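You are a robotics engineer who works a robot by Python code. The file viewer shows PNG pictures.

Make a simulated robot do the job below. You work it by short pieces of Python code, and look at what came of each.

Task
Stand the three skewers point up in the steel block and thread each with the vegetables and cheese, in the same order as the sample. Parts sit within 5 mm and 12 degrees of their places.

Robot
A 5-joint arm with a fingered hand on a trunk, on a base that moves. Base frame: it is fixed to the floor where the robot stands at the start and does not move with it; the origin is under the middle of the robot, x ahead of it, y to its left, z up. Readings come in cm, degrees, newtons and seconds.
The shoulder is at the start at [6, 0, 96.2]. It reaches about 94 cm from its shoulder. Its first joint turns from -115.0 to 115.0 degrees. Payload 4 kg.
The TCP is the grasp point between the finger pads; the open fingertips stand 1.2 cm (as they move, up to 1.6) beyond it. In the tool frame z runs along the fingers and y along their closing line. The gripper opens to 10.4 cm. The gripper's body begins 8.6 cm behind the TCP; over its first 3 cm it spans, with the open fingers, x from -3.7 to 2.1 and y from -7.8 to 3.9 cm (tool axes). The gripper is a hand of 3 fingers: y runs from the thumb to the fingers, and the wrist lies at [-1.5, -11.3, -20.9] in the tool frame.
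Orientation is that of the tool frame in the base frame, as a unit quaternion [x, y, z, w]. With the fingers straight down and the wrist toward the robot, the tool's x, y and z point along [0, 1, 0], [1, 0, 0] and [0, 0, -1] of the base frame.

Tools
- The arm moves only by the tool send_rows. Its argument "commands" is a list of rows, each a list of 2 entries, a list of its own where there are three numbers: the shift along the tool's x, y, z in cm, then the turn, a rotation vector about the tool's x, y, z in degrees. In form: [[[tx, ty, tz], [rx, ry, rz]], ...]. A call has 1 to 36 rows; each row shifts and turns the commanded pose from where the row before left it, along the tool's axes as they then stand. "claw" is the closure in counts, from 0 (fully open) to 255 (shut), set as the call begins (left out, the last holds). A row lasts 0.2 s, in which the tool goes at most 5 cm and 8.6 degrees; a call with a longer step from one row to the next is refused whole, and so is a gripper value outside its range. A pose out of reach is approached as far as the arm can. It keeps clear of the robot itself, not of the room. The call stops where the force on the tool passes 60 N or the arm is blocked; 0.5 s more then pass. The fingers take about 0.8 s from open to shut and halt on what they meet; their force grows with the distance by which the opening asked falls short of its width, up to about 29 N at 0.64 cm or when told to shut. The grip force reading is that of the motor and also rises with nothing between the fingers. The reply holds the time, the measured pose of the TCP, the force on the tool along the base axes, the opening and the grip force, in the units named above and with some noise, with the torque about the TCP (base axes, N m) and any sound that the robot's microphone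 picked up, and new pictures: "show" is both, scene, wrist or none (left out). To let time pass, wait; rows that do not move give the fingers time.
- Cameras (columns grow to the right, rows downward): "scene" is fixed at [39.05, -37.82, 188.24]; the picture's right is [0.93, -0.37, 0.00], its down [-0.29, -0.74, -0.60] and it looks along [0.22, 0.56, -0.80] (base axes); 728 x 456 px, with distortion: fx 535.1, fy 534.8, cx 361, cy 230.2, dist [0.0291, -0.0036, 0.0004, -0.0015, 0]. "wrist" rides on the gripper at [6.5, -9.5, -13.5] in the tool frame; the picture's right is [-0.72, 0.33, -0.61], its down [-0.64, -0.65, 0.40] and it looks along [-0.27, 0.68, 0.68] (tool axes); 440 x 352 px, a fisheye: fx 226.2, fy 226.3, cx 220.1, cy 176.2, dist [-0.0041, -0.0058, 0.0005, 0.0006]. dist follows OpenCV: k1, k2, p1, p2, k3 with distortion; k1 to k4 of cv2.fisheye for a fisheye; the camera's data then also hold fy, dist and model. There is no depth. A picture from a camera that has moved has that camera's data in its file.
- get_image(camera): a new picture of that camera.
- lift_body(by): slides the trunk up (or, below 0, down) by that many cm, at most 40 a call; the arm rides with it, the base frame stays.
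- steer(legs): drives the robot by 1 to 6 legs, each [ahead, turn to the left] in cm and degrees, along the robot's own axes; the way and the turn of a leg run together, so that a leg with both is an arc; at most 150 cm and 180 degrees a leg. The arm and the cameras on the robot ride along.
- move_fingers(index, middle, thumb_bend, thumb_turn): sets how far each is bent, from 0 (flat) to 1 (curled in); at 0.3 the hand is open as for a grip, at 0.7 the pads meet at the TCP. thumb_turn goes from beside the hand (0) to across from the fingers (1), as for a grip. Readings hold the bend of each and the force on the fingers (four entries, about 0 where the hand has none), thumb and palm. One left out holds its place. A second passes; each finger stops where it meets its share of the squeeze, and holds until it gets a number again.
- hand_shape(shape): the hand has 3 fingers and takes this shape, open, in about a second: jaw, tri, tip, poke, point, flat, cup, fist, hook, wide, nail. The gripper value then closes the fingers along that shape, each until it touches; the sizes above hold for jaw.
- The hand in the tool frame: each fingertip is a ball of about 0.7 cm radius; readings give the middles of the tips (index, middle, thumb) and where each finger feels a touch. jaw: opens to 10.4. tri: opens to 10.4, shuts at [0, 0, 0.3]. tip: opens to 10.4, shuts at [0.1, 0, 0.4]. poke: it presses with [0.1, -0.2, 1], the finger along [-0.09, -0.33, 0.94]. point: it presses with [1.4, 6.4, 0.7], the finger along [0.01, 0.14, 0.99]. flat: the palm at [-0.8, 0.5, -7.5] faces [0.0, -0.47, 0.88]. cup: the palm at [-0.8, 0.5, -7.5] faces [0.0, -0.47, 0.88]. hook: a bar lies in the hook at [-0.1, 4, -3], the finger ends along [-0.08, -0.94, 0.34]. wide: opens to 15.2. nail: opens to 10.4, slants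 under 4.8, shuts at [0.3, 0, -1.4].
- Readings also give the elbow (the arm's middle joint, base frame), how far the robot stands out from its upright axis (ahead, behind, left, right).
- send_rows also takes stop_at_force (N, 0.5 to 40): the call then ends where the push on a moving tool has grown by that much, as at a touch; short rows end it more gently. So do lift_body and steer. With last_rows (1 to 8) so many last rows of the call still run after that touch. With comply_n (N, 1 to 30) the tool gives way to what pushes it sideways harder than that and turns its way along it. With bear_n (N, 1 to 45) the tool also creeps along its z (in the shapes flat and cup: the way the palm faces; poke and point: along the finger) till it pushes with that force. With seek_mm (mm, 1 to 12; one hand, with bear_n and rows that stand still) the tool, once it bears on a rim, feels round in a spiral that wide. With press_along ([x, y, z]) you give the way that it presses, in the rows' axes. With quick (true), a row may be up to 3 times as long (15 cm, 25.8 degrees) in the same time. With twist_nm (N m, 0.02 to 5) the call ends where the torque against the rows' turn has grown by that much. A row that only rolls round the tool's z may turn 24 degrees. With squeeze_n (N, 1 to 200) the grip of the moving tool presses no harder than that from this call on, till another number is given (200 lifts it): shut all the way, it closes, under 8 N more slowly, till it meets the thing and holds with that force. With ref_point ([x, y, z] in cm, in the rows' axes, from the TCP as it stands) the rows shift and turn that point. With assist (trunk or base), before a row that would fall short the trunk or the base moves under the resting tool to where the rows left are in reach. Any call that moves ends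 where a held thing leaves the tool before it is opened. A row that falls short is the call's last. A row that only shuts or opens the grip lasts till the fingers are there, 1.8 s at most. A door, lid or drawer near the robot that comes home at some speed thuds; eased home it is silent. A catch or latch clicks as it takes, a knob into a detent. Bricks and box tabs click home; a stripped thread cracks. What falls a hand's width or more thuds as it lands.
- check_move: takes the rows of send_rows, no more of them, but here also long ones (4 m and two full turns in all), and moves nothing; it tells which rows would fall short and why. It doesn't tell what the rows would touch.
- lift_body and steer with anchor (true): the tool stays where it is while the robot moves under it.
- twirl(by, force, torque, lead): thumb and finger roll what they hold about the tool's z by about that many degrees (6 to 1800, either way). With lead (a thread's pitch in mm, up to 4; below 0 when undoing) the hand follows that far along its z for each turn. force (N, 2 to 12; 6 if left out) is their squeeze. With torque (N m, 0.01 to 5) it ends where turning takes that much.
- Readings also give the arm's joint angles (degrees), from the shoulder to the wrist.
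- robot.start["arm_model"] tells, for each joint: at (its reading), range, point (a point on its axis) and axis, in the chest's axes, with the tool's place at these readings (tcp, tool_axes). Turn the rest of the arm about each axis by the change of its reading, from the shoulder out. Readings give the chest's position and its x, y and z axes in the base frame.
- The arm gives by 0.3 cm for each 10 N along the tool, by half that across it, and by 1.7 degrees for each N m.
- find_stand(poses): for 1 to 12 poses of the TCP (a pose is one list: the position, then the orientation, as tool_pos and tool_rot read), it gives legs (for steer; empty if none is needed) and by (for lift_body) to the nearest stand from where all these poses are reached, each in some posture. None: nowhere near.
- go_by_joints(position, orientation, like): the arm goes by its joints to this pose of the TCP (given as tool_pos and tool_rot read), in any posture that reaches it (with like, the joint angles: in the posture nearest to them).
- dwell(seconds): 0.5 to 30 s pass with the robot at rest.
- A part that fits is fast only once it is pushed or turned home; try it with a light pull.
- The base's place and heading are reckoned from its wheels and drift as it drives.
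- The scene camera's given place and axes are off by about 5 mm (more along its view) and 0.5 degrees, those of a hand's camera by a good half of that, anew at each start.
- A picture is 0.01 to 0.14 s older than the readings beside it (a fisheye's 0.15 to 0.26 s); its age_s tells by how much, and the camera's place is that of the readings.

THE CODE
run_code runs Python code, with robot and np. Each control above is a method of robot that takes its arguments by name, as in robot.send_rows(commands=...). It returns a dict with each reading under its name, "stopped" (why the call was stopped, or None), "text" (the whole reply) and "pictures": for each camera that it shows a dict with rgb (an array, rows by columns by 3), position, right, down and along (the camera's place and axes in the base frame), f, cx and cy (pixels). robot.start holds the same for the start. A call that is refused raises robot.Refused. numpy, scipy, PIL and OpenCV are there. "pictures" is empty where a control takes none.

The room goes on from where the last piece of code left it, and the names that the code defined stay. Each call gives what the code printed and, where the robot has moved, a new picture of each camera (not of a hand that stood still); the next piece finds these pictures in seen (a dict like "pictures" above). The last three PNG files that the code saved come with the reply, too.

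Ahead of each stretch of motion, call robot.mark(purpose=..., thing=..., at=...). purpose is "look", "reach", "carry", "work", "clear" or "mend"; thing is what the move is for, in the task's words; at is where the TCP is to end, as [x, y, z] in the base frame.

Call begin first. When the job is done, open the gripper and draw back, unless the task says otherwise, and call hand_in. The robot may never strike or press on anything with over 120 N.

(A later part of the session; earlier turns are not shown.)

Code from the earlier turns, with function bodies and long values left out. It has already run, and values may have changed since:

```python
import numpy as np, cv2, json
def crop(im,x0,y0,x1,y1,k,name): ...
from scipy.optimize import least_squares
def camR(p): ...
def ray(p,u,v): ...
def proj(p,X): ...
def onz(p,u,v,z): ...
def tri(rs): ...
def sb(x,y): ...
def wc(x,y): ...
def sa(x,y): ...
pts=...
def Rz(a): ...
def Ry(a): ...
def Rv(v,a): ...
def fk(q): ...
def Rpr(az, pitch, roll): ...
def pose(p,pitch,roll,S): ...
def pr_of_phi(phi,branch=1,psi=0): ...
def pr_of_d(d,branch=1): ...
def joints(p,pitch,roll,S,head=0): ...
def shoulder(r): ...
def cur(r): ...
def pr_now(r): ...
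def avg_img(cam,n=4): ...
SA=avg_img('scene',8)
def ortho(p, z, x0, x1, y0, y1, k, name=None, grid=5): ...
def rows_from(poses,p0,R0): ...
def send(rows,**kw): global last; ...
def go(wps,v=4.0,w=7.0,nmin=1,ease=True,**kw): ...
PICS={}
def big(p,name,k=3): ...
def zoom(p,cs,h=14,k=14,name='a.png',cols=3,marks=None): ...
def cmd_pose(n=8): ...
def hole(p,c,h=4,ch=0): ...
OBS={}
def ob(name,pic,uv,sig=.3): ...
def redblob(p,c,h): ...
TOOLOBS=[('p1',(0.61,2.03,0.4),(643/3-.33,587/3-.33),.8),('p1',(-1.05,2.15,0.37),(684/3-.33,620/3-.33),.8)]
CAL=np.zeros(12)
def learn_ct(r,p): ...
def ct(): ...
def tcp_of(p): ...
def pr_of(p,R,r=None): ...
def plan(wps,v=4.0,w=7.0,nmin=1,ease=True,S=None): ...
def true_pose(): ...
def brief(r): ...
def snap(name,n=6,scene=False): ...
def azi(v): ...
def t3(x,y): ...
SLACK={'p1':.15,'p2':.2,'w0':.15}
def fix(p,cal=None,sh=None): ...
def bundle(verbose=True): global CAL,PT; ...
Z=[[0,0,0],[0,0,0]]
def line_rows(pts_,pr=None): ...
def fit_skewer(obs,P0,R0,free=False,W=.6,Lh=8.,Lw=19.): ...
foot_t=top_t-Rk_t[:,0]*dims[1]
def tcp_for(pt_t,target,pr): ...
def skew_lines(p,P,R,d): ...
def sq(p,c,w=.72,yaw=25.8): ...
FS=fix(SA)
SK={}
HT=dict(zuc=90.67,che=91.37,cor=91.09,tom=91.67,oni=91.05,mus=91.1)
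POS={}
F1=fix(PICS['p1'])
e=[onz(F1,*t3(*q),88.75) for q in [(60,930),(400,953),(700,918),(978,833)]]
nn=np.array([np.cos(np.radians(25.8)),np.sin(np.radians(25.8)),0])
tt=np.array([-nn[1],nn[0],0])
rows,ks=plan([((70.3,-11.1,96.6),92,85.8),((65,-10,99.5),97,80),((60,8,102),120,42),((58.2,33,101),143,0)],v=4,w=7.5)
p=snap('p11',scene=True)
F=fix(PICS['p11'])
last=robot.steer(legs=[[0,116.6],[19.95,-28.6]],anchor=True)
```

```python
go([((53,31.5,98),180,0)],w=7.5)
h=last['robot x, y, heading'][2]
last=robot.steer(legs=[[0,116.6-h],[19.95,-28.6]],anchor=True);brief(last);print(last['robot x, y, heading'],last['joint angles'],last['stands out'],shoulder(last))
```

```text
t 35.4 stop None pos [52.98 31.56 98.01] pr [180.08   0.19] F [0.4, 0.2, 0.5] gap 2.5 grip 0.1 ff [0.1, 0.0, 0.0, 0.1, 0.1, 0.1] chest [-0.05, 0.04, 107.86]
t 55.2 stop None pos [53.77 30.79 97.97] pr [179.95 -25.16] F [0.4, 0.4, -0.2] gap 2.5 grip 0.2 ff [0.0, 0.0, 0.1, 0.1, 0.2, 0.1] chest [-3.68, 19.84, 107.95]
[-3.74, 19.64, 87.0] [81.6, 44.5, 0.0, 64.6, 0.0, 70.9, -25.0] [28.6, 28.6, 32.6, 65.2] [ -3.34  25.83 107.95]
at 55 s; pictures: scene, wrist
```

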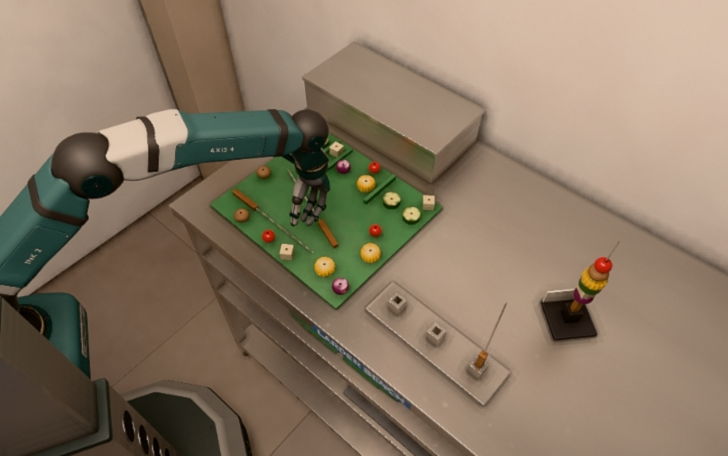

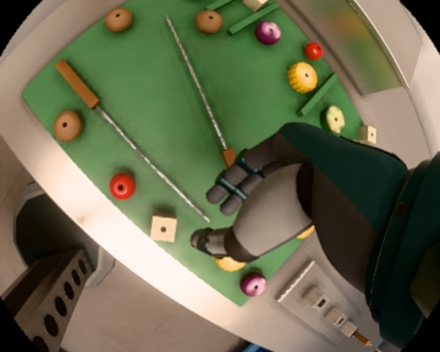

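```python
print(last['tool_pos'],cmd_pose()[0],true_pose()[0])
MAP={n:(PT[n].copy() if n in PT else POS[n].copy()) for n in pts}
HT=dict(zuc=90.64,che=91.41,cor=91.09,tom=91.62,oni=91.05,mus=91.05)
for n in pts:
    rs_=[(k,v) for k,v in OBS.get(n,{}).items()]
    if rs_:
        MAP[n]=least_squares(lambda x:np.concatenate([proj(fix(PICS[k]),[x[0],x[1],HT[n[:3]]])-v[0] for k,v in rs_]),MAP[n][:2]).x.tolist()+[HT[n[:3]]];MAP[n]=np.array(MAP[n])
    else: MAP[n]=onz(fix(SA),*sa(*pts[n]),HT[n[:3]])
for k in ('s1','s2','s3','stom'): MAP[k]=PT[k].copy()
REG=np.zeros(4)   # map -> odometry: about (60,30), dx,dy,dz,deg
C0=np.array([60.,30,0])
def odo(P,g=None):
    g=REG if g is None else g;return (np.array(P,float)-C0)@Rz(g[3]).T+C0+g[:3]
def tomap(P,g=None):
    g=REG if g is None else g;return (np.array(P,float)-C0-g[:3])@Rz(g[3])+C0
def register(p,guess,h=4.5,zs=.05):
    F=fix(p);uv={n:hole(p,q,h) for n,q in guess.items()}
    r=least_squares(lambda g:np.r_[np.concatenate([(proj(F,odo(MAP[n],g))-q)/.4 for n,q in uv.items()]),g[2]/zs],REG,loss='soft_l1')
    print('reg',r.x,{n:(proj(F,odo(MAP[n],r.x))-q).round(1).tolist() for n,q in uv.items()});return r.x
p=snap('p12',scene=True);big(p,'a.png')
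print({n:proj(fix(p),MAP[n]).round(0).tolist() for n in pts})
```

```text
[53.71, 30.9, 98.02] [53.73 30.82 97.99] [53.77 30.79 97.97]
{'zuc1': [220.0, -30.0], 'oni1': [186.0, -22.0], 'che1': [249.0, -12.0], 'mus1': [106.0, 12.0], 'mus2': [199.0, 11.0], 'oni2': [260.0, 22.0], 'tom1': [310.0, 39.0], 'cor1': [298.0, 67.0], 'zuc2': [329.0, 111.0], 'zuc3': [349.0, 145.0], 'che2': [367.0, 126.0], 'tom2': [312.0, 174.0], 'cor2': [298.0, 219.0], 'cor3': [226.0, 252.0], 'oni3': [249.0, 283.0], 'che3': [152.0, 224.0], 'tom3': [109.0, 183.0], 'mus3': [54.0, 121.0]}
at 55 s; pictures: scene, wrist, a.png
```

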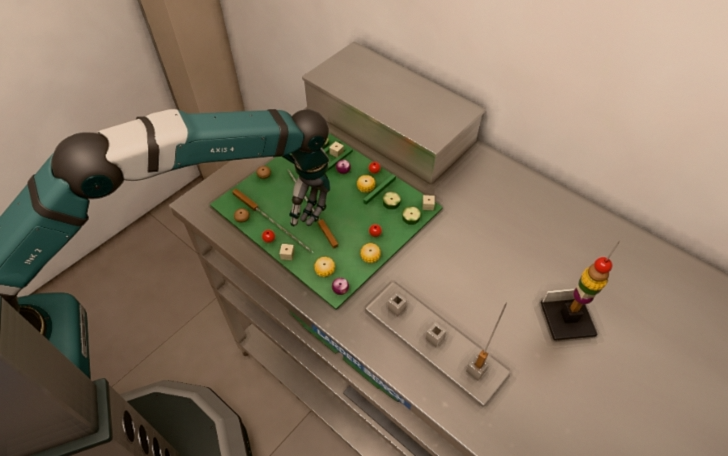

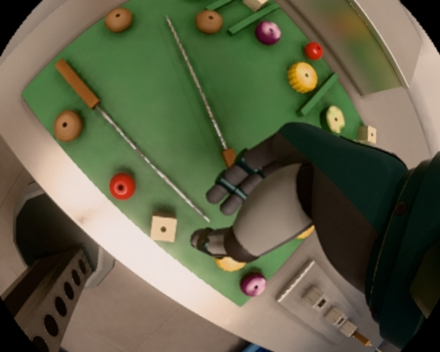

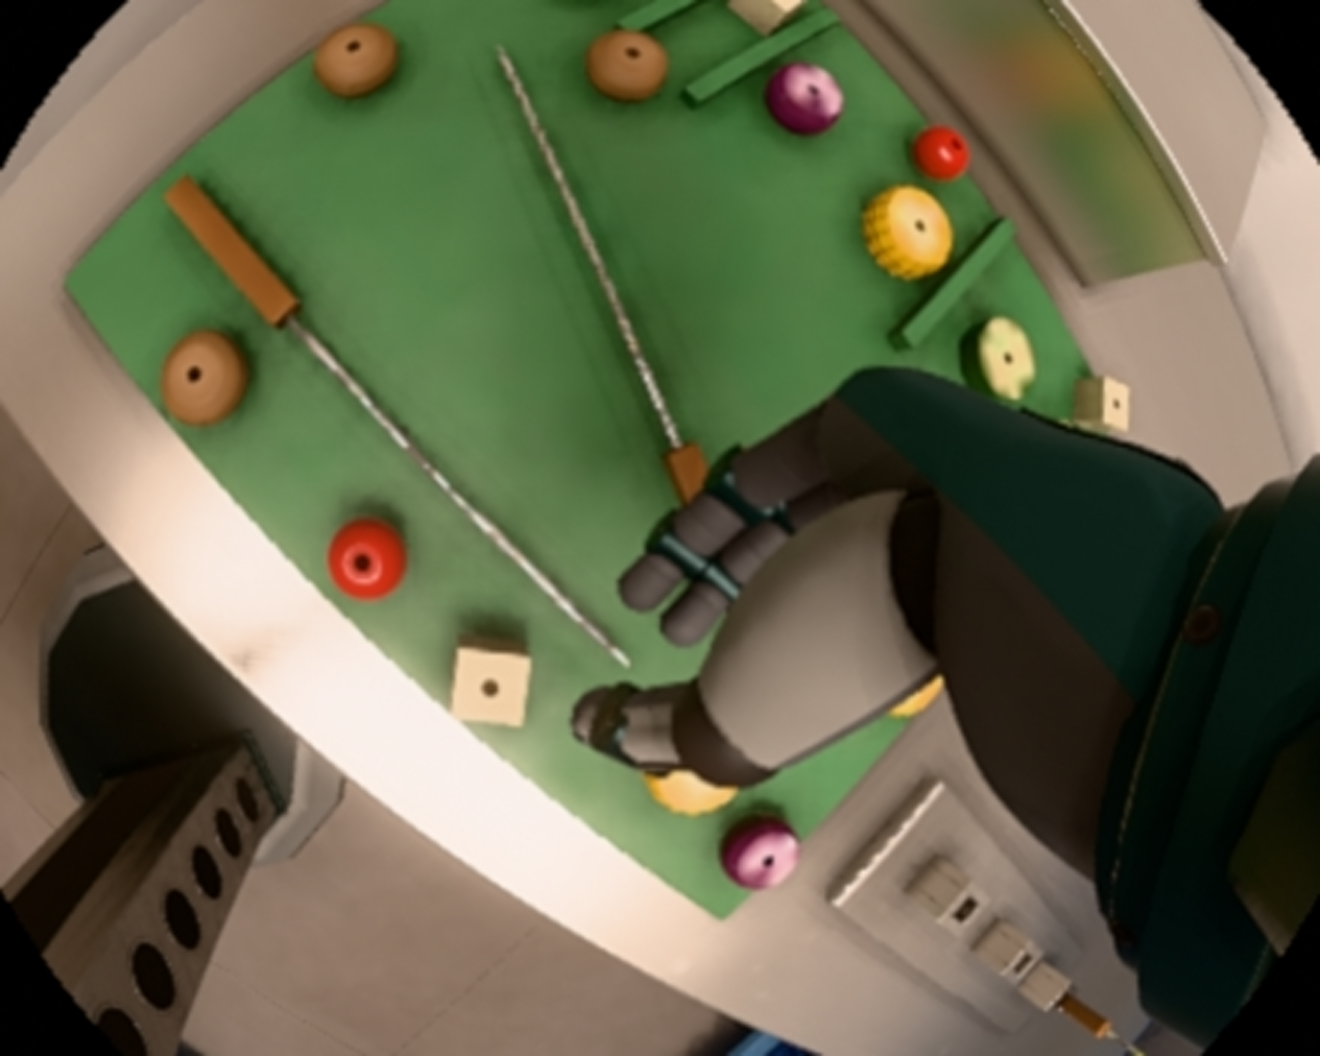

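```python
g={n:t3(*q) for n,q in dict(mus1=(353,46),mus2=(632,52),cor1=(920,226),zuc2=(1008,358),che2=(1116,403),oni3=(768,861),che3=(490,688),tom3=(362,563),mus3=(194,374)).items()}
REG=register(PICS['p12'],g,4)
F=fix(PICS['p12'])
Bt=odo([58.245,35.97,90.2]);Bf=odo([59.12,28.15,90.2]);Btip=odo([56.31,55.22,89.15]);print(Bt,onz(F,*t3(681,448),90.2),Btip,onz(F,*t3(500,44),89.15))
sB=(Btip-Bf)*[1,1,0];sB/=np.linalg.norm(sB);print('B dir',azi(sB))
Ac=[onz(F,*t3(*q),90.2) for q in [(164,195),(187,175),(276,325),(299,304)]];Atip=onz(F,*t3(629,665),89.15);print(Ac,Atip)
Af=(Ac[0]+Ac[1])/2;At=(Ac[2]+Ac[3])/2;sA=(Atip-Af)*[1,1,0];sA/=np.linalg.norm(sA);print('A dir',azi(sA),'mus3',onz(F,*hole(PICS['p12'],g['mus3']),91.05))
S=shoulder(last);H=last['robot x, y, heading'][2]
for ph in (-2,0,2,4):
    pr=pr_of_phi(ph);gp=Bt-1.4*sB;p,R,az=pose(gp,*pr,S);prU=pr_of_d(Ry(ph)@np.array([-1,-.04,0]))
    p2,R2=tcp_for(foot_t,odo(MAP['s1']),prU)
    print('B',ph,'turn in grip',azi(R[:,1])+90-2.3-azi(sB),prU,'socket mismatch',azi(R2[:,2])+2-25.8-REG[3],joints(p2,*prU,S,H))
for ph in (5,6):
    pr=pr_of_phi(ph,2);gp=At-2.4*sA;p,R,az=pose(gp,*pr,S);print('A',ph,pr,'turn',azi(R[:,1])+90-2.3-azi(sA),joints(gp,*pr,S,H))
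```

```text
reg [ 0.85 -1.12 -0.02 -0.92] {'mus1': [-0.0, 0.0], 'mus2': [0.1, -0.1], 'cor1': [0.3, -0.0], 'zuc2': [0.1, -0.1], 'che2': [-0.0, -0.3], 'oni3': [-0.3, 0.1], 'che3': [-0.1, -0.1], 'tom3': [0.1, 0.4], 'mus3': [0.0, -0.1]}
[59.19 34.88 90.18] [59.15 34.98 90.2 ] [57.57 54.16 89.13] [57.56 54.27 89.15]
B dir 95.00715054188497
[array([42.65, 51.41, 90.2 ]), array([43.75, 51.85, 90.2 ]), array([46.14, 44.21, 90.2 ]), array([47.17, 44.65, 90.2 ])] [54.68 27.42 89.15]
A dir -64.61535102108016 mus3 [42.82 43.44 91.05]
B -2 turn in grip -4.547559823866763 (np.float64(87.0213906959891), np.float64(89.3739381425437)) socket mismatch -3.9252642191413014 (array([105.07,  50.43, 103.64, -67.05,  89.37]), np.float64(48.77803584213561))
B 0 turn in grip -1.7121925187388314 (np.float64(88.61828715835347), np.float64(88.17136956750153)) socket mismatch -3.886167973614715 (array([104.99,  49.45, 103.77, -64.61,  88.17]), np.float64(48.71830402106656))
B 2 turn in grip 1.1277781504101796 (np.float64(90.21411468217615), np.float64(86.96820468611298)) socket mismatch -3.8120290918975965 (array([104.9 ,  48.51, 103.83, -62.13,  86.97]), np.float64(48.69526067228306))
B 4 turn in grip 3.9561659560695404 (np.float64(91.80816751302135), np.float64(85.76254299338808)) socket mismatch -3.7028932145917186 (array([104.81,  47.62, 103.8 , -59.61,  85.76]), np.float64(48.70866142659222))
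A 5 (np.float64(217.28691347956016), np.float64(171.7420450848017)) turn 2.942483591903496 (array([ 62.95,  58.01,  56.95, 102.32, 171.74]), np.float64(64.56551728604978))
A 6 (np.float64(217.4129858540764), np.float64(170.10680205077767)) turn 4.127839282757051 (array([ 63.07,  58.08,  56.84, 102.5 , 170.11]), np.float64(64.59182691446101))
at 55 s; pictures: none, as the robot has not moved
```

```python
prA=pr_of_phi(5.2,2);yA=np.array([sA[1],-sA[0],0])
gA=At-2.5*sA-.1*yA;print(gA,yA)
o,d=ray(F,*t3(161,378));o,d2=ray(F,*t3(249,378));print('mushroom radius',np.linalg.norm(onz(F,*t3(205,378),90)-o)*np.sin(np.arccos(d@d2)/2))
rows,ks=plan([((48,42,98),200,110),((gA[0],gA[1],93.6),*prA)],v=3,w=8)
print(len(rows),robot.check_move(commands=rows)['text'])
robot.mark(purpose='reach',thing='second skewer',at=[float(gA[0]),float(gA[1]),90.3])
send(rows+[Z],claw=206)
p=snap('p13',scene=True);big(p,'a.png');print(last['fingertips'],last['joint angles'])
```

```text
[45.67 46.73 90.2 ] [-0.9  -0.43  0.  ]
mushroom radius 1.7533269207785291
25 every row is in reach
fingertips at the last pose, as now bent (base frame): [[44.2, 45.2, 93.1], [43.4, 46.7, 93.3], [47.5, 47.8, 93.3]]
t 60.7 stop None pos [45.52 46.74 93.55] pr [217.54 171.47] F [-0.2, 0.0, -0.1] gap 1.94 grip 0.1 ff [0.1, 0.0, 0.0, 0.0, 0.1, 0.1] chest [-3.68, 19.83, 107.95]
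[[0.62, 1.72, 0.43], [-1.14, 1.68, 0.43], [-0.01, -1.85, 0.28]] [62.6, 55.9, 0.0, 55.3, 0.0, 106.2, 171.6]
at 61 s; pictures: scene, wrist, a.png
```

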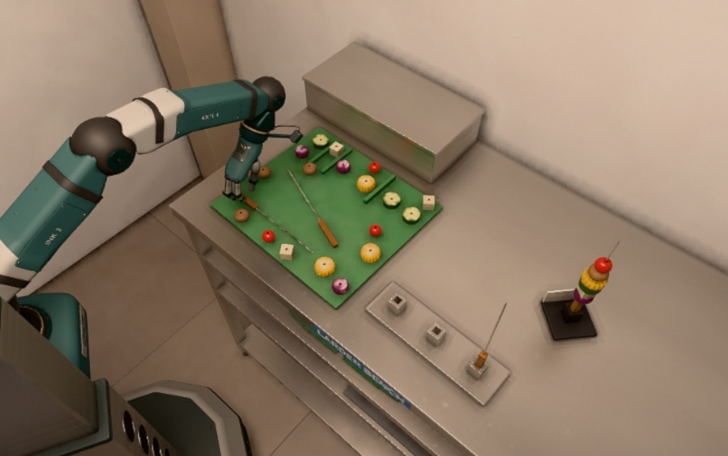

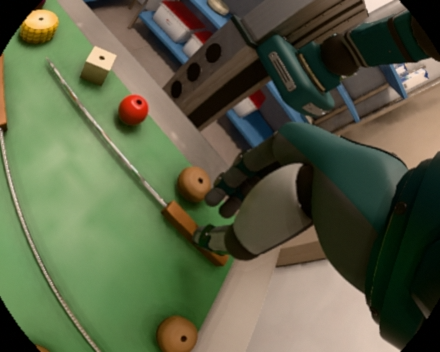

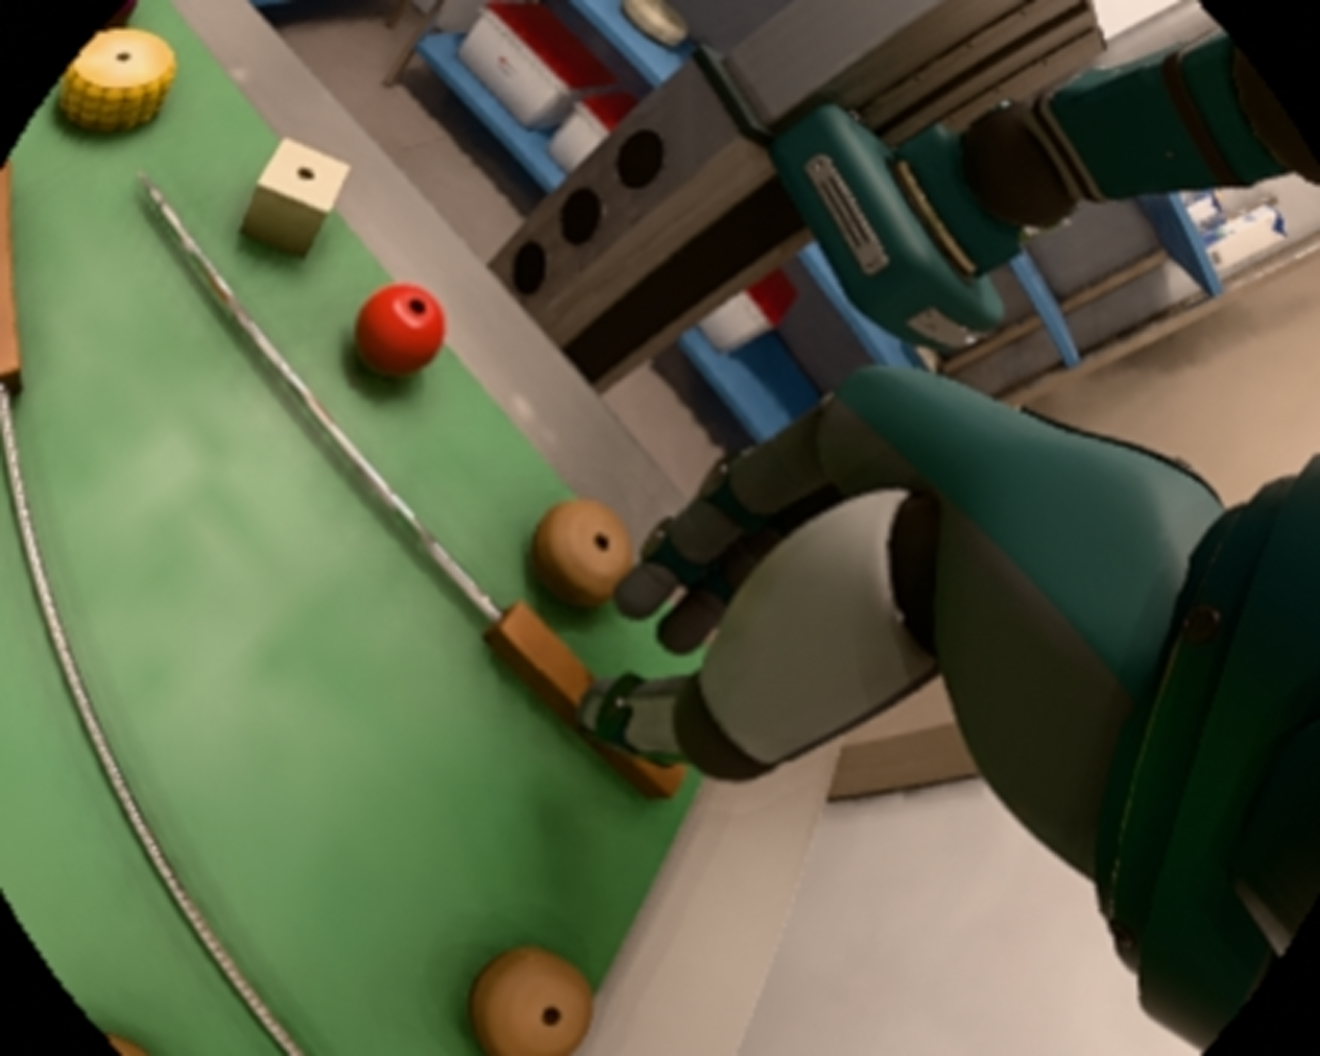

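```python
EP={1:REG.copy()}
PICS['p12']['epoch']=1;PICS['p13']['epoch']=1;SLACK.update({'p12':.06,'p13':.06})
for n,q in g.items(): ob(n,'p12',hole(PICS['p12'],q,4),.3 if n[:3] in ('che','zuc','cor') else .5)
for n,q in dict(cor3=(123,57),che3=(306,174),tom3=(417,305),mus3=(602,542),mus1=(551,1016)).items(): ob(n,'p13',hole(PICS['p13'],t3(*q),4.5),.3 if n[:3] in ('che','zuc','cor') else .5)
TOOLOBS+=[('p12',(0.62,1.92,0.4),t3(642,590),.8),('p13',(0.62,1.72,0.43),t3(638,596),.8),('p13',(-1.14,1.68,.43),t3(680,630),.8)]
def bundle(verbose=True):
    global CAL,PT
    names=[n for n in OBS if len(OBS[n])>1];sl=list(SLACK);eps=list(EP);m0=12+3*len(sl);m=m0+4*len(eps)
    def r0(k,uv):
        o,d=ray(fix(PICS[k]),*uv);e=PICS[k].get('epoch',0)
        return (tomap(o,EP[e]),d@Rz(EP[e][3])) if e else (o,d)
    X0=np.array([tri([r0(k,v[0]) for k,v in OBS[n].items()])[0] for n in names])
    sg=np.r_[[.3,.3,.3,.3,.3,.3,.5,.5,1,.5,.5,.5],np.repeat([SLACK[k] for k in sl],3),np.tile([5,5,.03,5],len(eps))]
    def res(x,out=None):
        sh=dict(zip(sl,x[12:m0].reshape(-1,3)));E=dict(zip(eps,x[m0:m].reshape(-1,4)));E[0]=np.zeros(4)
        X=x[m:].reshape(-1,3);o=[x[:m]/sg]
        for k in sorted({k for n in names for k in OBS[n]}):
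            ii=[i for i,n in enumerate(names) if k in OBS[n]]
            e=(np.atleast_2d(proj(fix(PICS[k],x[:12],sh.get(k,np.zeros(3))),odo(X[ii],E[PICS[k].get('epoch',0)])))-np.array([OBS[names[i]][k][0] for i in ii]))
            if out is not None: out[k]={names[i]:v.round(1).tolist() for i,v in zip(ii,e) if np.abs(v).max()>.45}
            o.append((e/np.array([OBS[names[i]][k][1] for i in ii])[:,None]).ravel())
        for (k,P,uv,sig),W in zip(TOOLOBS,TW): o.append((proj(fix(PICS[k],x[:12],0),W)-uv)/sig)
        for a,b in (('zuc2','zuc3'),('zuc1','zuc2'),('cor1','cor2'),('cor2','cor3'),('che1','che2'),('che2','che3'),('s1','s2'),('s2','s3'),('tom1','tom2'),('tom2','tom3'),('mus1','mus2'),('mus2','mus3')):
            if a in names and b in names: o.append([(X[names.index(a),2]-X[names.index(b),2])/.03])
        return np.concatenate(o)
    TW=[tcp_of(PICS[k])[0]+tcp_of(PICS[k])[1]@P for k,P,uv,sig in TOOLOBS]
    r=least_squares(res,np.r_[CAL,np.zeros(m0-12),np.concatenate([EP[e] for e in eps]),X0.ravel()],loss='soft_l1');CAL=r.x[:12];PT=dict(zip(names,r.x[m:].reshape(-1,3)))
    for k,v in zip(sl,r.x[12:m0].reshape(-1,3)): PICS[k]['shift']=v
    for e,v in zip(eps,r.x[m0:m].reshape(-1,4)): EP[e]=v
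    sd=np.sqrt(np.diag(np.linalg.inv(r.jac.T@r.jac)));out={};res(r.x,out)
    print('cal',CAL,'sd',sd[:12],'rms',np.sqrt(np.mean(r.fun**2)),EP,{k:PICS[k]['shift'] for k in sl});print({k:v for k,v in out.items() if v})
    if verbose: print({n:PT[n].round(2).tolist() for n in names})
bundle();REG=EP[1].copy()
F=fix(PICS['p13']);p0,R0=tcp_of(F)
Ac=[onz(F,*t3(*q),90.2) for q in [(496,627),(521,602),(675,797)]];print(Ac);m3=onz(F,*OBS['mus3']['p13'][0],PT['mus3'][2]);print('mus3',m3)
At2=(Ac[0]+Ac[1])/2;print('top',At2,At)
for t in F['tips']:
    w=p0+R0@t;print(w,'from axis',(w-At2)@yA,'along',(w-At2)@sA,'to mushroom',np.linalg.norm((w-m3)[:2]))
print(cmd_pose()[0],last['tool_pos'],p0)
```

```text
cal [ 0.05  0.31 -0.28  0.06 -0.01  0.08 -0.18  0.43  0.11 -0.38  0.23  0.01] sd [0.04 0.05 0.08 0.11 0.08 0.09 0.32 0.28 0.25 0.13 0.15 0.12] rms 0.4284840606234264 {1: array([ 0.84, -1.13, -0.  , -0.99])} {'p1': array([-0.05, -0.17, -0.05]), 'p2': array([ 0.04,  0.02, -0.16]), 'w0': array([ 0.14, -0.05,  0.02]), 'p11': array([-0.02, -0.04, -0.02]), 'p3b': array([ 0.04, -0.01,  0.04]), 'p4': array([0.  , 0.04, 0.01]), 'p6': array([-0.02,  0.04, -0.01]), 'p12': array([ 0.01, -0.03,  0.01]), 'p13': array([-0.01,  0.03, -0.01])}
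{'p12': {'mus1': [0.7, -0.1]}, 'p13': {'mus1': [1.0, -0.4]}, 'p2': {'hc1': [-0.6, 1.0], 'hc3': [0.4, -0.7]}}
{'zuc1': [66.82, 60.78, 90.65], 'che1': [69.52, 56.15, 91.46], 'mus1': [50.14, 55.67, 90.93], 'mus2': [61.08, 52.66, 90.94], 'oni2': [68.99, 49.97, 91.12], 'tom1': [76.13, 46.69, 91.64], 'cor1': [72.28, 42.76, 91.08], 'zuc2': [76.0, 35.7, 90.65], 'zuc3': [78.49, 29.85, 90.66], 'che2': [83.76, 31.61, 91.46], 'tom2': [68.84, 28.5, 91.64], 'cor2': [65.54, 23.39, 91.1], 'cor3': [54.94, 23.67, 91.1], 'oni3': [56.45, 17.83, 91.09], 'che3': [48.47, 30.21, 91.47], 'tom3': [45.84, 35.84, 91.64], 'mus3': [41.64, 44.23, 90.94], 's1': [65.6, 9.0, 92.7], 's2': [69.95, 0.03, 92.7], 's3': [74.25, -8.98, 92.7], 'stom': [97.65, -5.68, 108.65], 'stip': [97.53, -5.73, 116.12], 'hc1': [71.54, 31.69, 90.28], 'hc2': [72.77, 32.33, 90.09], 'hc3': [75.2, 24.95, 90.54], 'hc0': [71.63, 31.65, 89.09], 'ctop': [74.12, -8.6, 103.35]}
[array([47.19, 44.68, 90.2 ]), array([46.02, 44.26, 90.2 ]), array([43.63, 51.97, 90.2 ])]
mus3 [42.71 43.41 90.94]
top [46.6  44.47 90.2 ] [46.66 44.43 90.2 ]
[44.58 45.69 93.17] from axis 1.307185259904353 along -1.9681169426815928 to mushroom 2.944271389990987
[43.71 47.21 93.33] from axis 1.4392403592983187 along -3.7166571957665813 to mushroom 3.92882819940013
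[47.32 48.06 93.36] from axis -2.1859557831910887 along -2.930991688566041 to mushroom 6.543657003315272
[45.66 46.73 93.57] [45.56, 46.82, 93.48] [45.76 47.07 93.65]
at 61 s; pictures: scene, wrist
```

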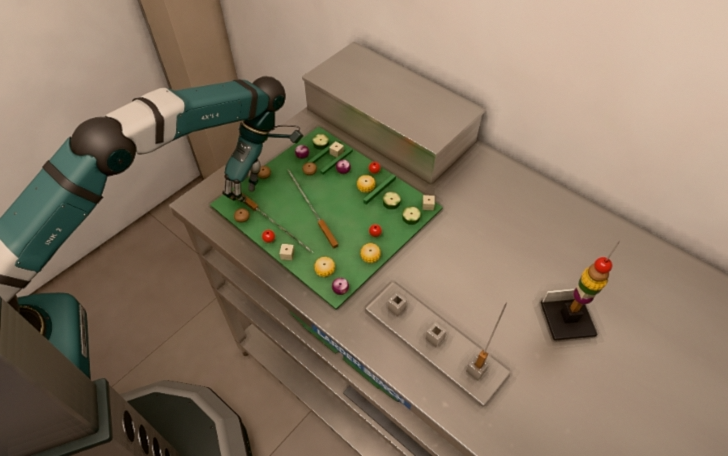

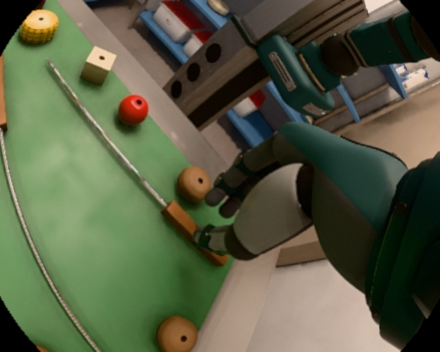

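```python
for n in MAP:
    if n in PT: MAP[n]=PT[n].copy()
HT=dict(zuc=90.65,che=91.46,cor=91.09,tom=91.64,oni=91.09,mus=90.94)
MAP['oni1']=onz(fix(SA),*sa(*pts['oni1']),91.09)
zs=[93.0,92.3,91.6,91.1,90.75,90.55,90.42,90.33]
send(line_rows([(45.77,46.88,z) for z in zs],prA),stop_at_force=1.5)
print(last['tool_pos'],cmd_pose()[0])
p=snap('p14');zoom(p,[(205,215)],h=50,k=8,name='a.png',cols=1)
```

```text
t 62.8 stop None pos [45.78 47.02 90.41] pr [217.37 171.52] F [0.7, 0.5, 0.5] gap 1.94 grip 0.1 ff [0.5, 0.0, 0.1, 0.1, 0.0, 0.0] chest [-3.69, 19.83, 107.95]
    ['touch: [[1.04, 2.99, -0.35], -, -]']
[45.75, 46.87, 90.28] [45.75 46.89 90.31]
at 63 s; pictures: scene, wrist, a.png
```

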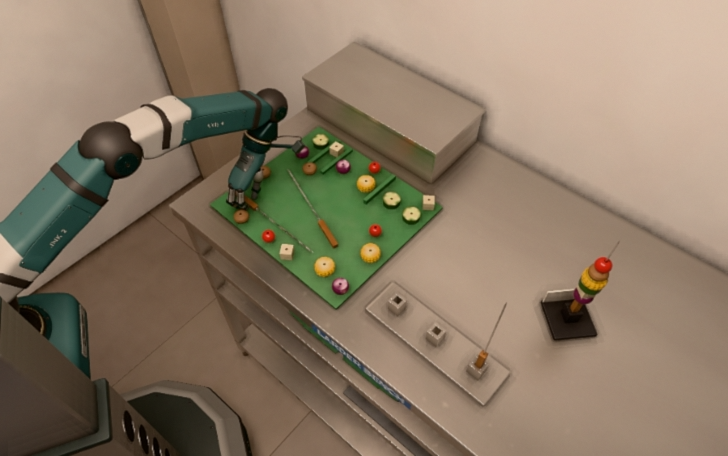

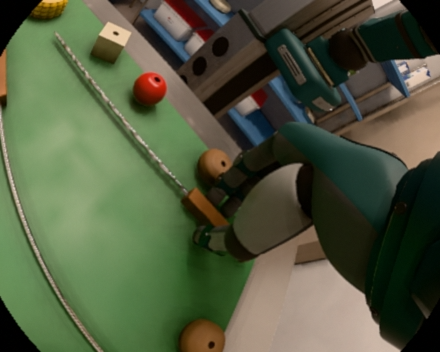

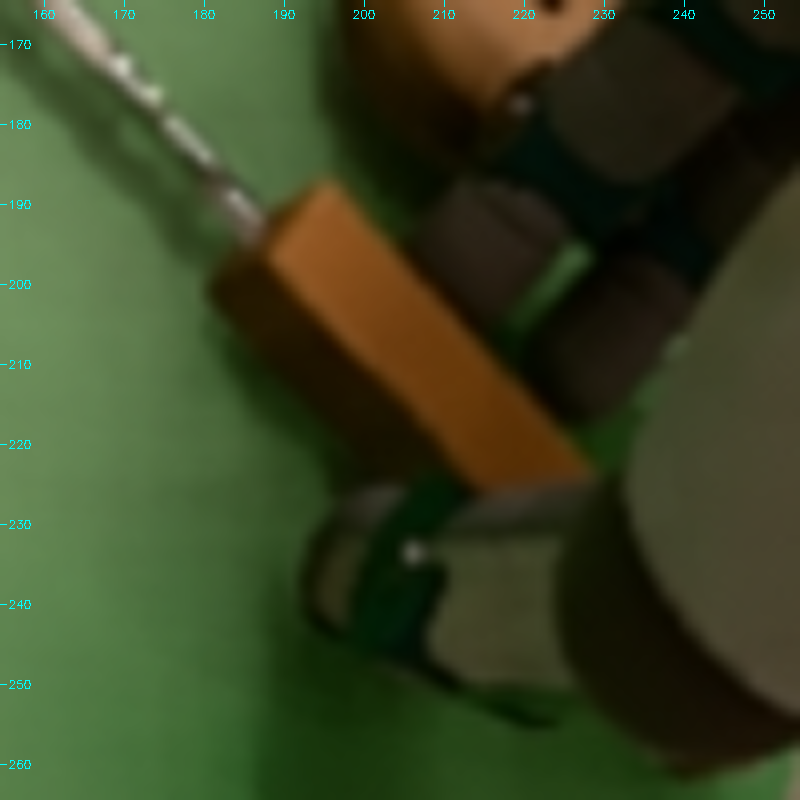

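```python
send([Z],claw=255,squeeze_n=20)
print(last['fingertips'],last['torque'])
p=snap('p15');big(p,'a.png')
S=shoulder(last)
s1o=odo(MAP['s1']);prU=pr_of_d([-1,-.04,.085])
rows,ks=plan([((45.8,46.8,94.5),*prA),((48,44,101),200,171),((53,36,104),165,160),((62,20,104),115,105),((s1o[0]-.4,s1o[1]+4,101.5),*prU)],v=3.2,w=7.5)
print(len(rows),robot.check_move(commands=rows)['text'])
for k in ks:
    p,R,_=pose(k[:3],k[3],k[4],S);print(k,'tip',p+R@[21.5,1,-1],'end',p+R@[-5.4,0,1],'cam',p+R@ct()[0],joints(k[:3],k[3],k[4],S,87)[0])
```

```text
t 64.1 stop None pos [45.77 47.01 90.4 ] pr [217.35 171.51] F [0.4, 0.5, 0.3] gap 0.78 grip 19.9 ff [11.6, 6.9, 0.1, 0.0, 18.4, 0.1] chest [-3.69, 19.84, 107.95]
    ['mean force: [-0.16, -0.03, 0.43]', 'touch: [[0.67, 0.67, 0.42], [-0.95, 0.53, 0.4], [0.05, -0.65, 0.31]]']
[[0.55, 1.11, 0.36], [-1.05, 1.1, 0.38], [-0.07, -1.07, 0.15]] [0.01, -0.03, -0.01]
24 every row is in reach
fingertips at the last pose, as now bent (base frame): [[66.5, 11.0, 102.2], [66.4, 10.9, 100.6], [65.4, 12.9, 101.5]]
[ 45.8   46.85  91.94 217.31 171.41] tip [56.03 27.92 90.99] end [42.98 51.54 91.44] cam [ 57.86  45.14 104.77] [ 62.81  57.37  55.24 104.71 171.41]
[ 45.82  46.76  95.   217.15 171.41] tip [56.02 27.81 94.05] end [43.01 51.45 94.49] cam [ 57.84  45.02 107.86] [ 62.91  55.19  54.2  107.76 171.41]
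[ 46.46  45.96  97.86 212.04 171.32] tip [56.4  26.87 97.04] end [43.77 50.72 97.3 ] cam [ 57.36  43.53 111.57] [ 63.97  49.34  58.71 103.98 171.32]
[ 47.35  44.86  99.98 204.99 171.16] tip [56.93 25.57 99.35] end [44.84 49.7  99.36] cam [ 56.57  41.51 114.7 ] [ 65.43  42.88  65.07  97.03 171.16]
[ 48.28  43.61 101.3  197.95 170.87] tip [ 57.47  24.13 100.86] end [ 45.96  48.54 100.62] cam [ 55.68  39.39 116.8 ] [ 67.02  37.27  71.46  89.21 170.87]
[ 49.24  42.17 102.22 190.83 169.76] tip [ 58.22  22.59 101.95] end [ 47.07  47.17 101.51] cam [ 54.75  37.16 118.26] [ 68.85  32.15  77.9   80.79 169.76]
[ 50.23  40.61 102.99 183.67 167.83] tip [ 59.21  21.02 102.98] end [ 48.15  45.63 102.23] cam [ 53.82  34.92 119.34] [ 70.83  27.5   84.13  72.04 167.83]
[ 51.25  38.93 103.57 176.52 165.25] tip [ 60.37  19.42 104.01] end [ 49.22  43.97 102.72] cam [ 52.91  32.73 120.05] [ 72.94  23.46  90.11  62.95 165.25]
[ 52.31  37.16 103.93 169.42 162.16] tip [ 61.63  17.77 105.08] end [ 50.32  42.19 102.94] cam [ 52.05  30.62 120.36] [ 75.14  20.16  95.78  53.48 162.16]
[ 53.42  35.3  104.   162.41 158.57] tip [ 62.94  16.09 106.16] end [ 51.46  40.29 102.81] cam [ 51.29  28.6  120.23] [ 77.42  17.79 101.06  43.57 158.57]
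[ 54.53  33.43 104.   155.81 153.79] tip [ 64.43  14.63 107.55] end [ 52.54  38.33 102.52] cam [ 50.75  26.83 119.97] [ 79.72  16.38 105.48  33.95 153.79]
[ 55.59  31.65 104.   149.82 148.05] tip [ 65.94  13.51 109.29] end [ 53.54  36.39 102.13] cam [ 50.41  25.36 119.7 ] [ 81.93  15.83 108.91  25.08 148.05]
[ 56.59  29.95 104.   144.36 141.8 ] tip [ 67.3   12.72 111.26] end [ 54.49  34.46 101.68] cam [ 50.2   24.16 119.44] [ 84.02  15.96 111.46  16.95 141.8 ]
[ 57.54  28.31 104.   139.31 135.32] tip [ 68.41  12.23 113.36] end [ 55.43  32.54 101.2 ] cam [ 50.06  23.17 119.18] [ 85.99  16.61 113.29   9.41 135.32]
[ 58.45  26.7  104.   134.48 128.81] tip [ 69.22  11.97 115.46] end [ 56.4   30.59 100.71] cam [ 49.95  22.32 118.87] [ 87.87  17.67 114.56   2.25 128.81]
[ 59.35  25.09 104.   129.75 122.4 ] tip [ 69.72  11.89 117.51] end [ 57.41  28.58 100.23] cam [ 49.84  21.57 118.49] [ 89.67  19.1  115.37  -4.72 122.4 ]
[ 60.23  23.44 104.   124.97 116.18] tip [ 69.92  11.92 119.42] end [58.49 26.51 99.79] cam [ 49.72  20.87 117.99] [ 91.41  20.86 115.79 -11.68 116.18]
[ 61.12  21.73 104.   120.03 110.28] tip [ 69.82  11.99 121.14] end [59.65 24.34 99.4 ] cam [ 49.6   20.17 117.33] [ 93.11  23.   115.82 -18.79 110.28]
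[ 62.03  19.94 104.   114.82 104.82] tip [ 69.42  12.01 122.62] end [60.91 22.07 99.07] cam [ 49.49  19.43 116.46] [ 94.8   25.57 115.43 -26.19 104.82]
[ 62.94  18.04 103.75 109.41  99.76] tip [ 68.8   11.97 123.57] end [62.22 19.69 98.56] cam [ 49.43  18.61 115.15] [ 96.48  28.88 114.55 -34.03  99.76]
[ 63.83  16.06 103.15 103.96  94.91] tip [ 68.06  11.93 123.87] end [63.54 17.2  97.79] cam [ 49.48  17.74 113.34] [ 98.14  32.99 113.   -42.03  94.91]
[ 64.71  14.03 102.38  98.49  90.24] tip [ 67.29  11.92 123.66] end [64.84 14.64 96.92] cam [ 49.65  16.83 111.22] [ 99.77  37.62 110.65 -49.78  90.24]
[ 65.37  12.49 101.77  94.4   86.82] tip [ 66.73  11.94 123.27] end [65.81 12.69 96.3 ] cam [ 49.89  16.12 109.52] [100.94  41.3  108.33 -55.23  86.82]
[ 65.67  11.77 101.5   92.5   85.25] tip [ 66.48  11.96 123.03] end [66.25 11.78 96.04] cam [ 50.03  15.79 108.72] [101.48  43.03 107.09 -57.63  85.25]
at 64 s; pictures: scene, wrist, a.png
```

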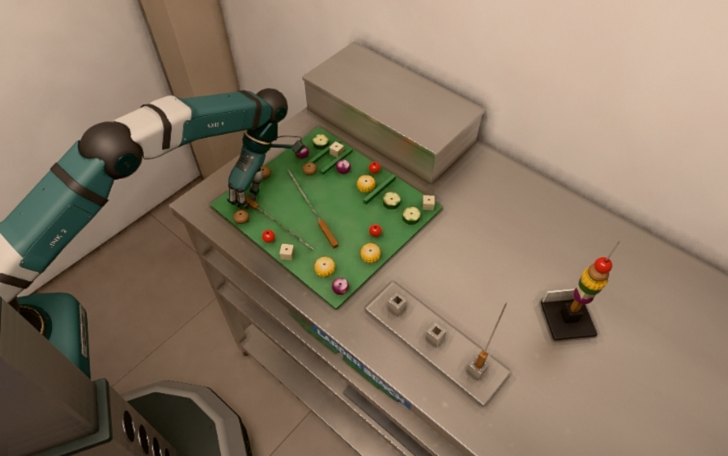

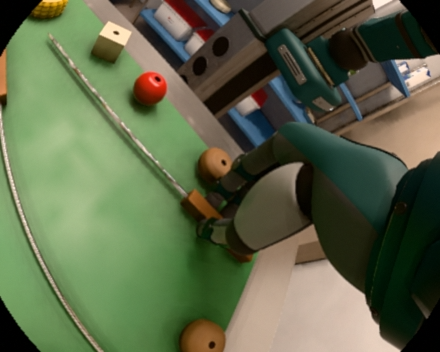

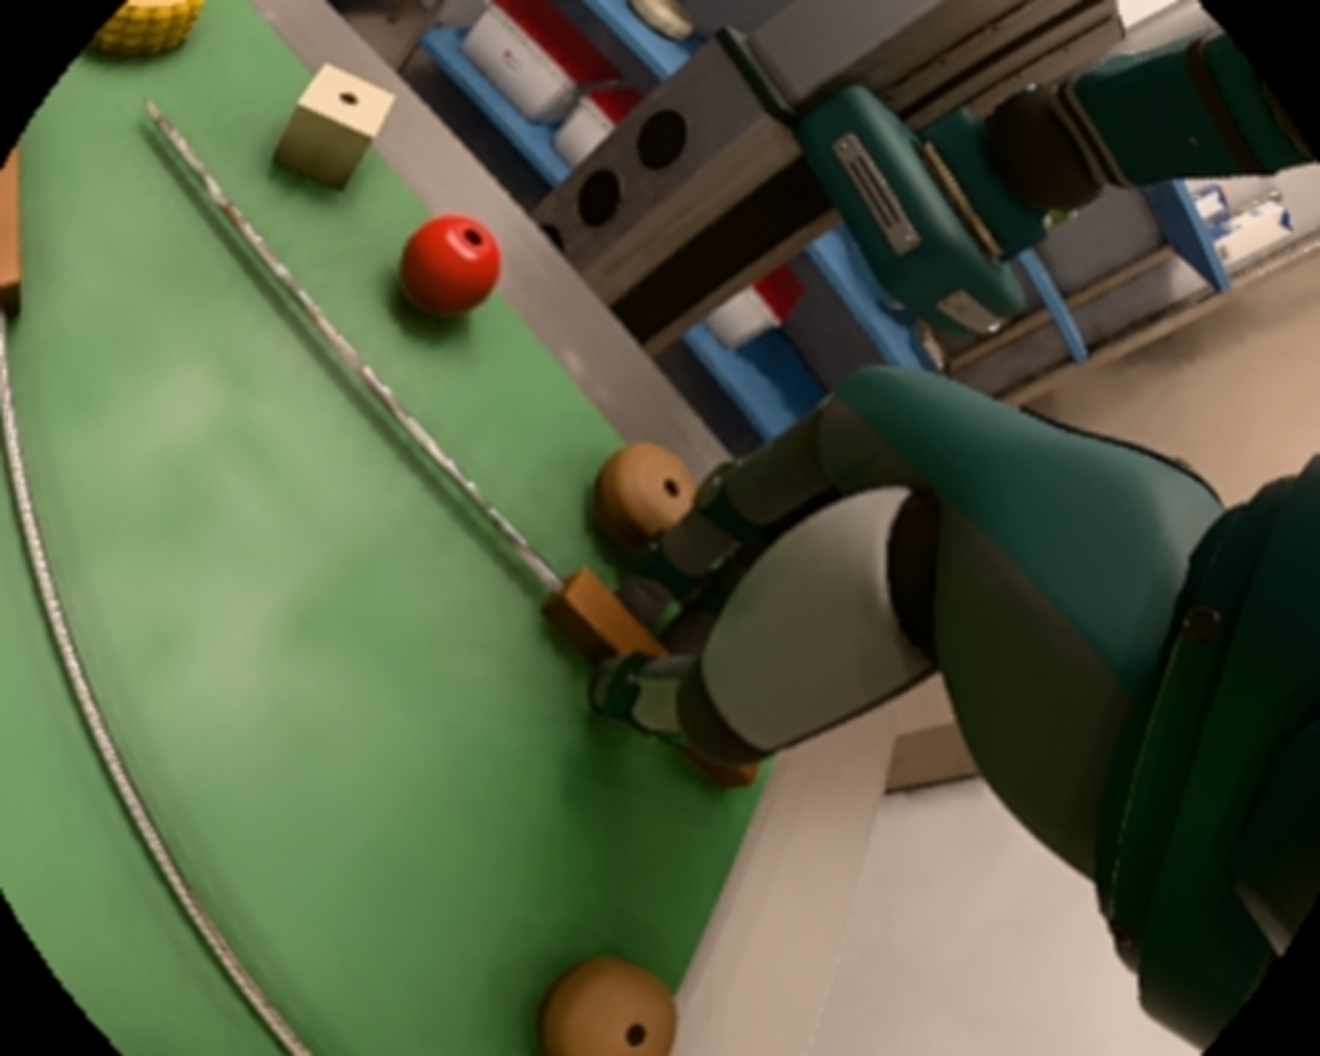

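```python
robot.mark(purpose='carry',thing='second skewer',at=[float(s1o[0]),float(s1o[1]),94.7])
send(rows+[Z])
print(last['fingertips'],last['torque'],last['joint angles'])
p=snap('p16',scene=True);p['epoch']=1;big(p,'a.png')
zoom(PICS['p16'],[(45,40),(188,198),(245,254),(290,260)],h=18,k=12,name='b.png',cols=4)
crop(PICS['p16_s']['rgb'],330,170,480,330,7,'c.png')
```

```text
t 69.4 stop None pos [ 65.54  11.94 101.6 ] pr [92.45 85.33] F [0.7, 0.4, -0.4] gap 0.77 grip 20.1 ff [11.7, 6.9, 0.0, 0.0, 18.5, 0.0] chest [-3.7, 19.84, 107.95]
    ['touch: [[0.61, 0.63, 0.35], [-0.98, 0.67, 0.43], [-0.05, -0.65, 0.3]]']
[[0.55, 1.11, 0.36], [-0.9, 1.02, 0.42], [0.14, -1.15, 0.33]] [-0.01, 0.02, -0.01] [101.2, 42.8, 0.0, 107.4, 0.0, -57.6, 85.4]
at 69 s; pictures: scene, wrist, a.png, b.png, c.png
```

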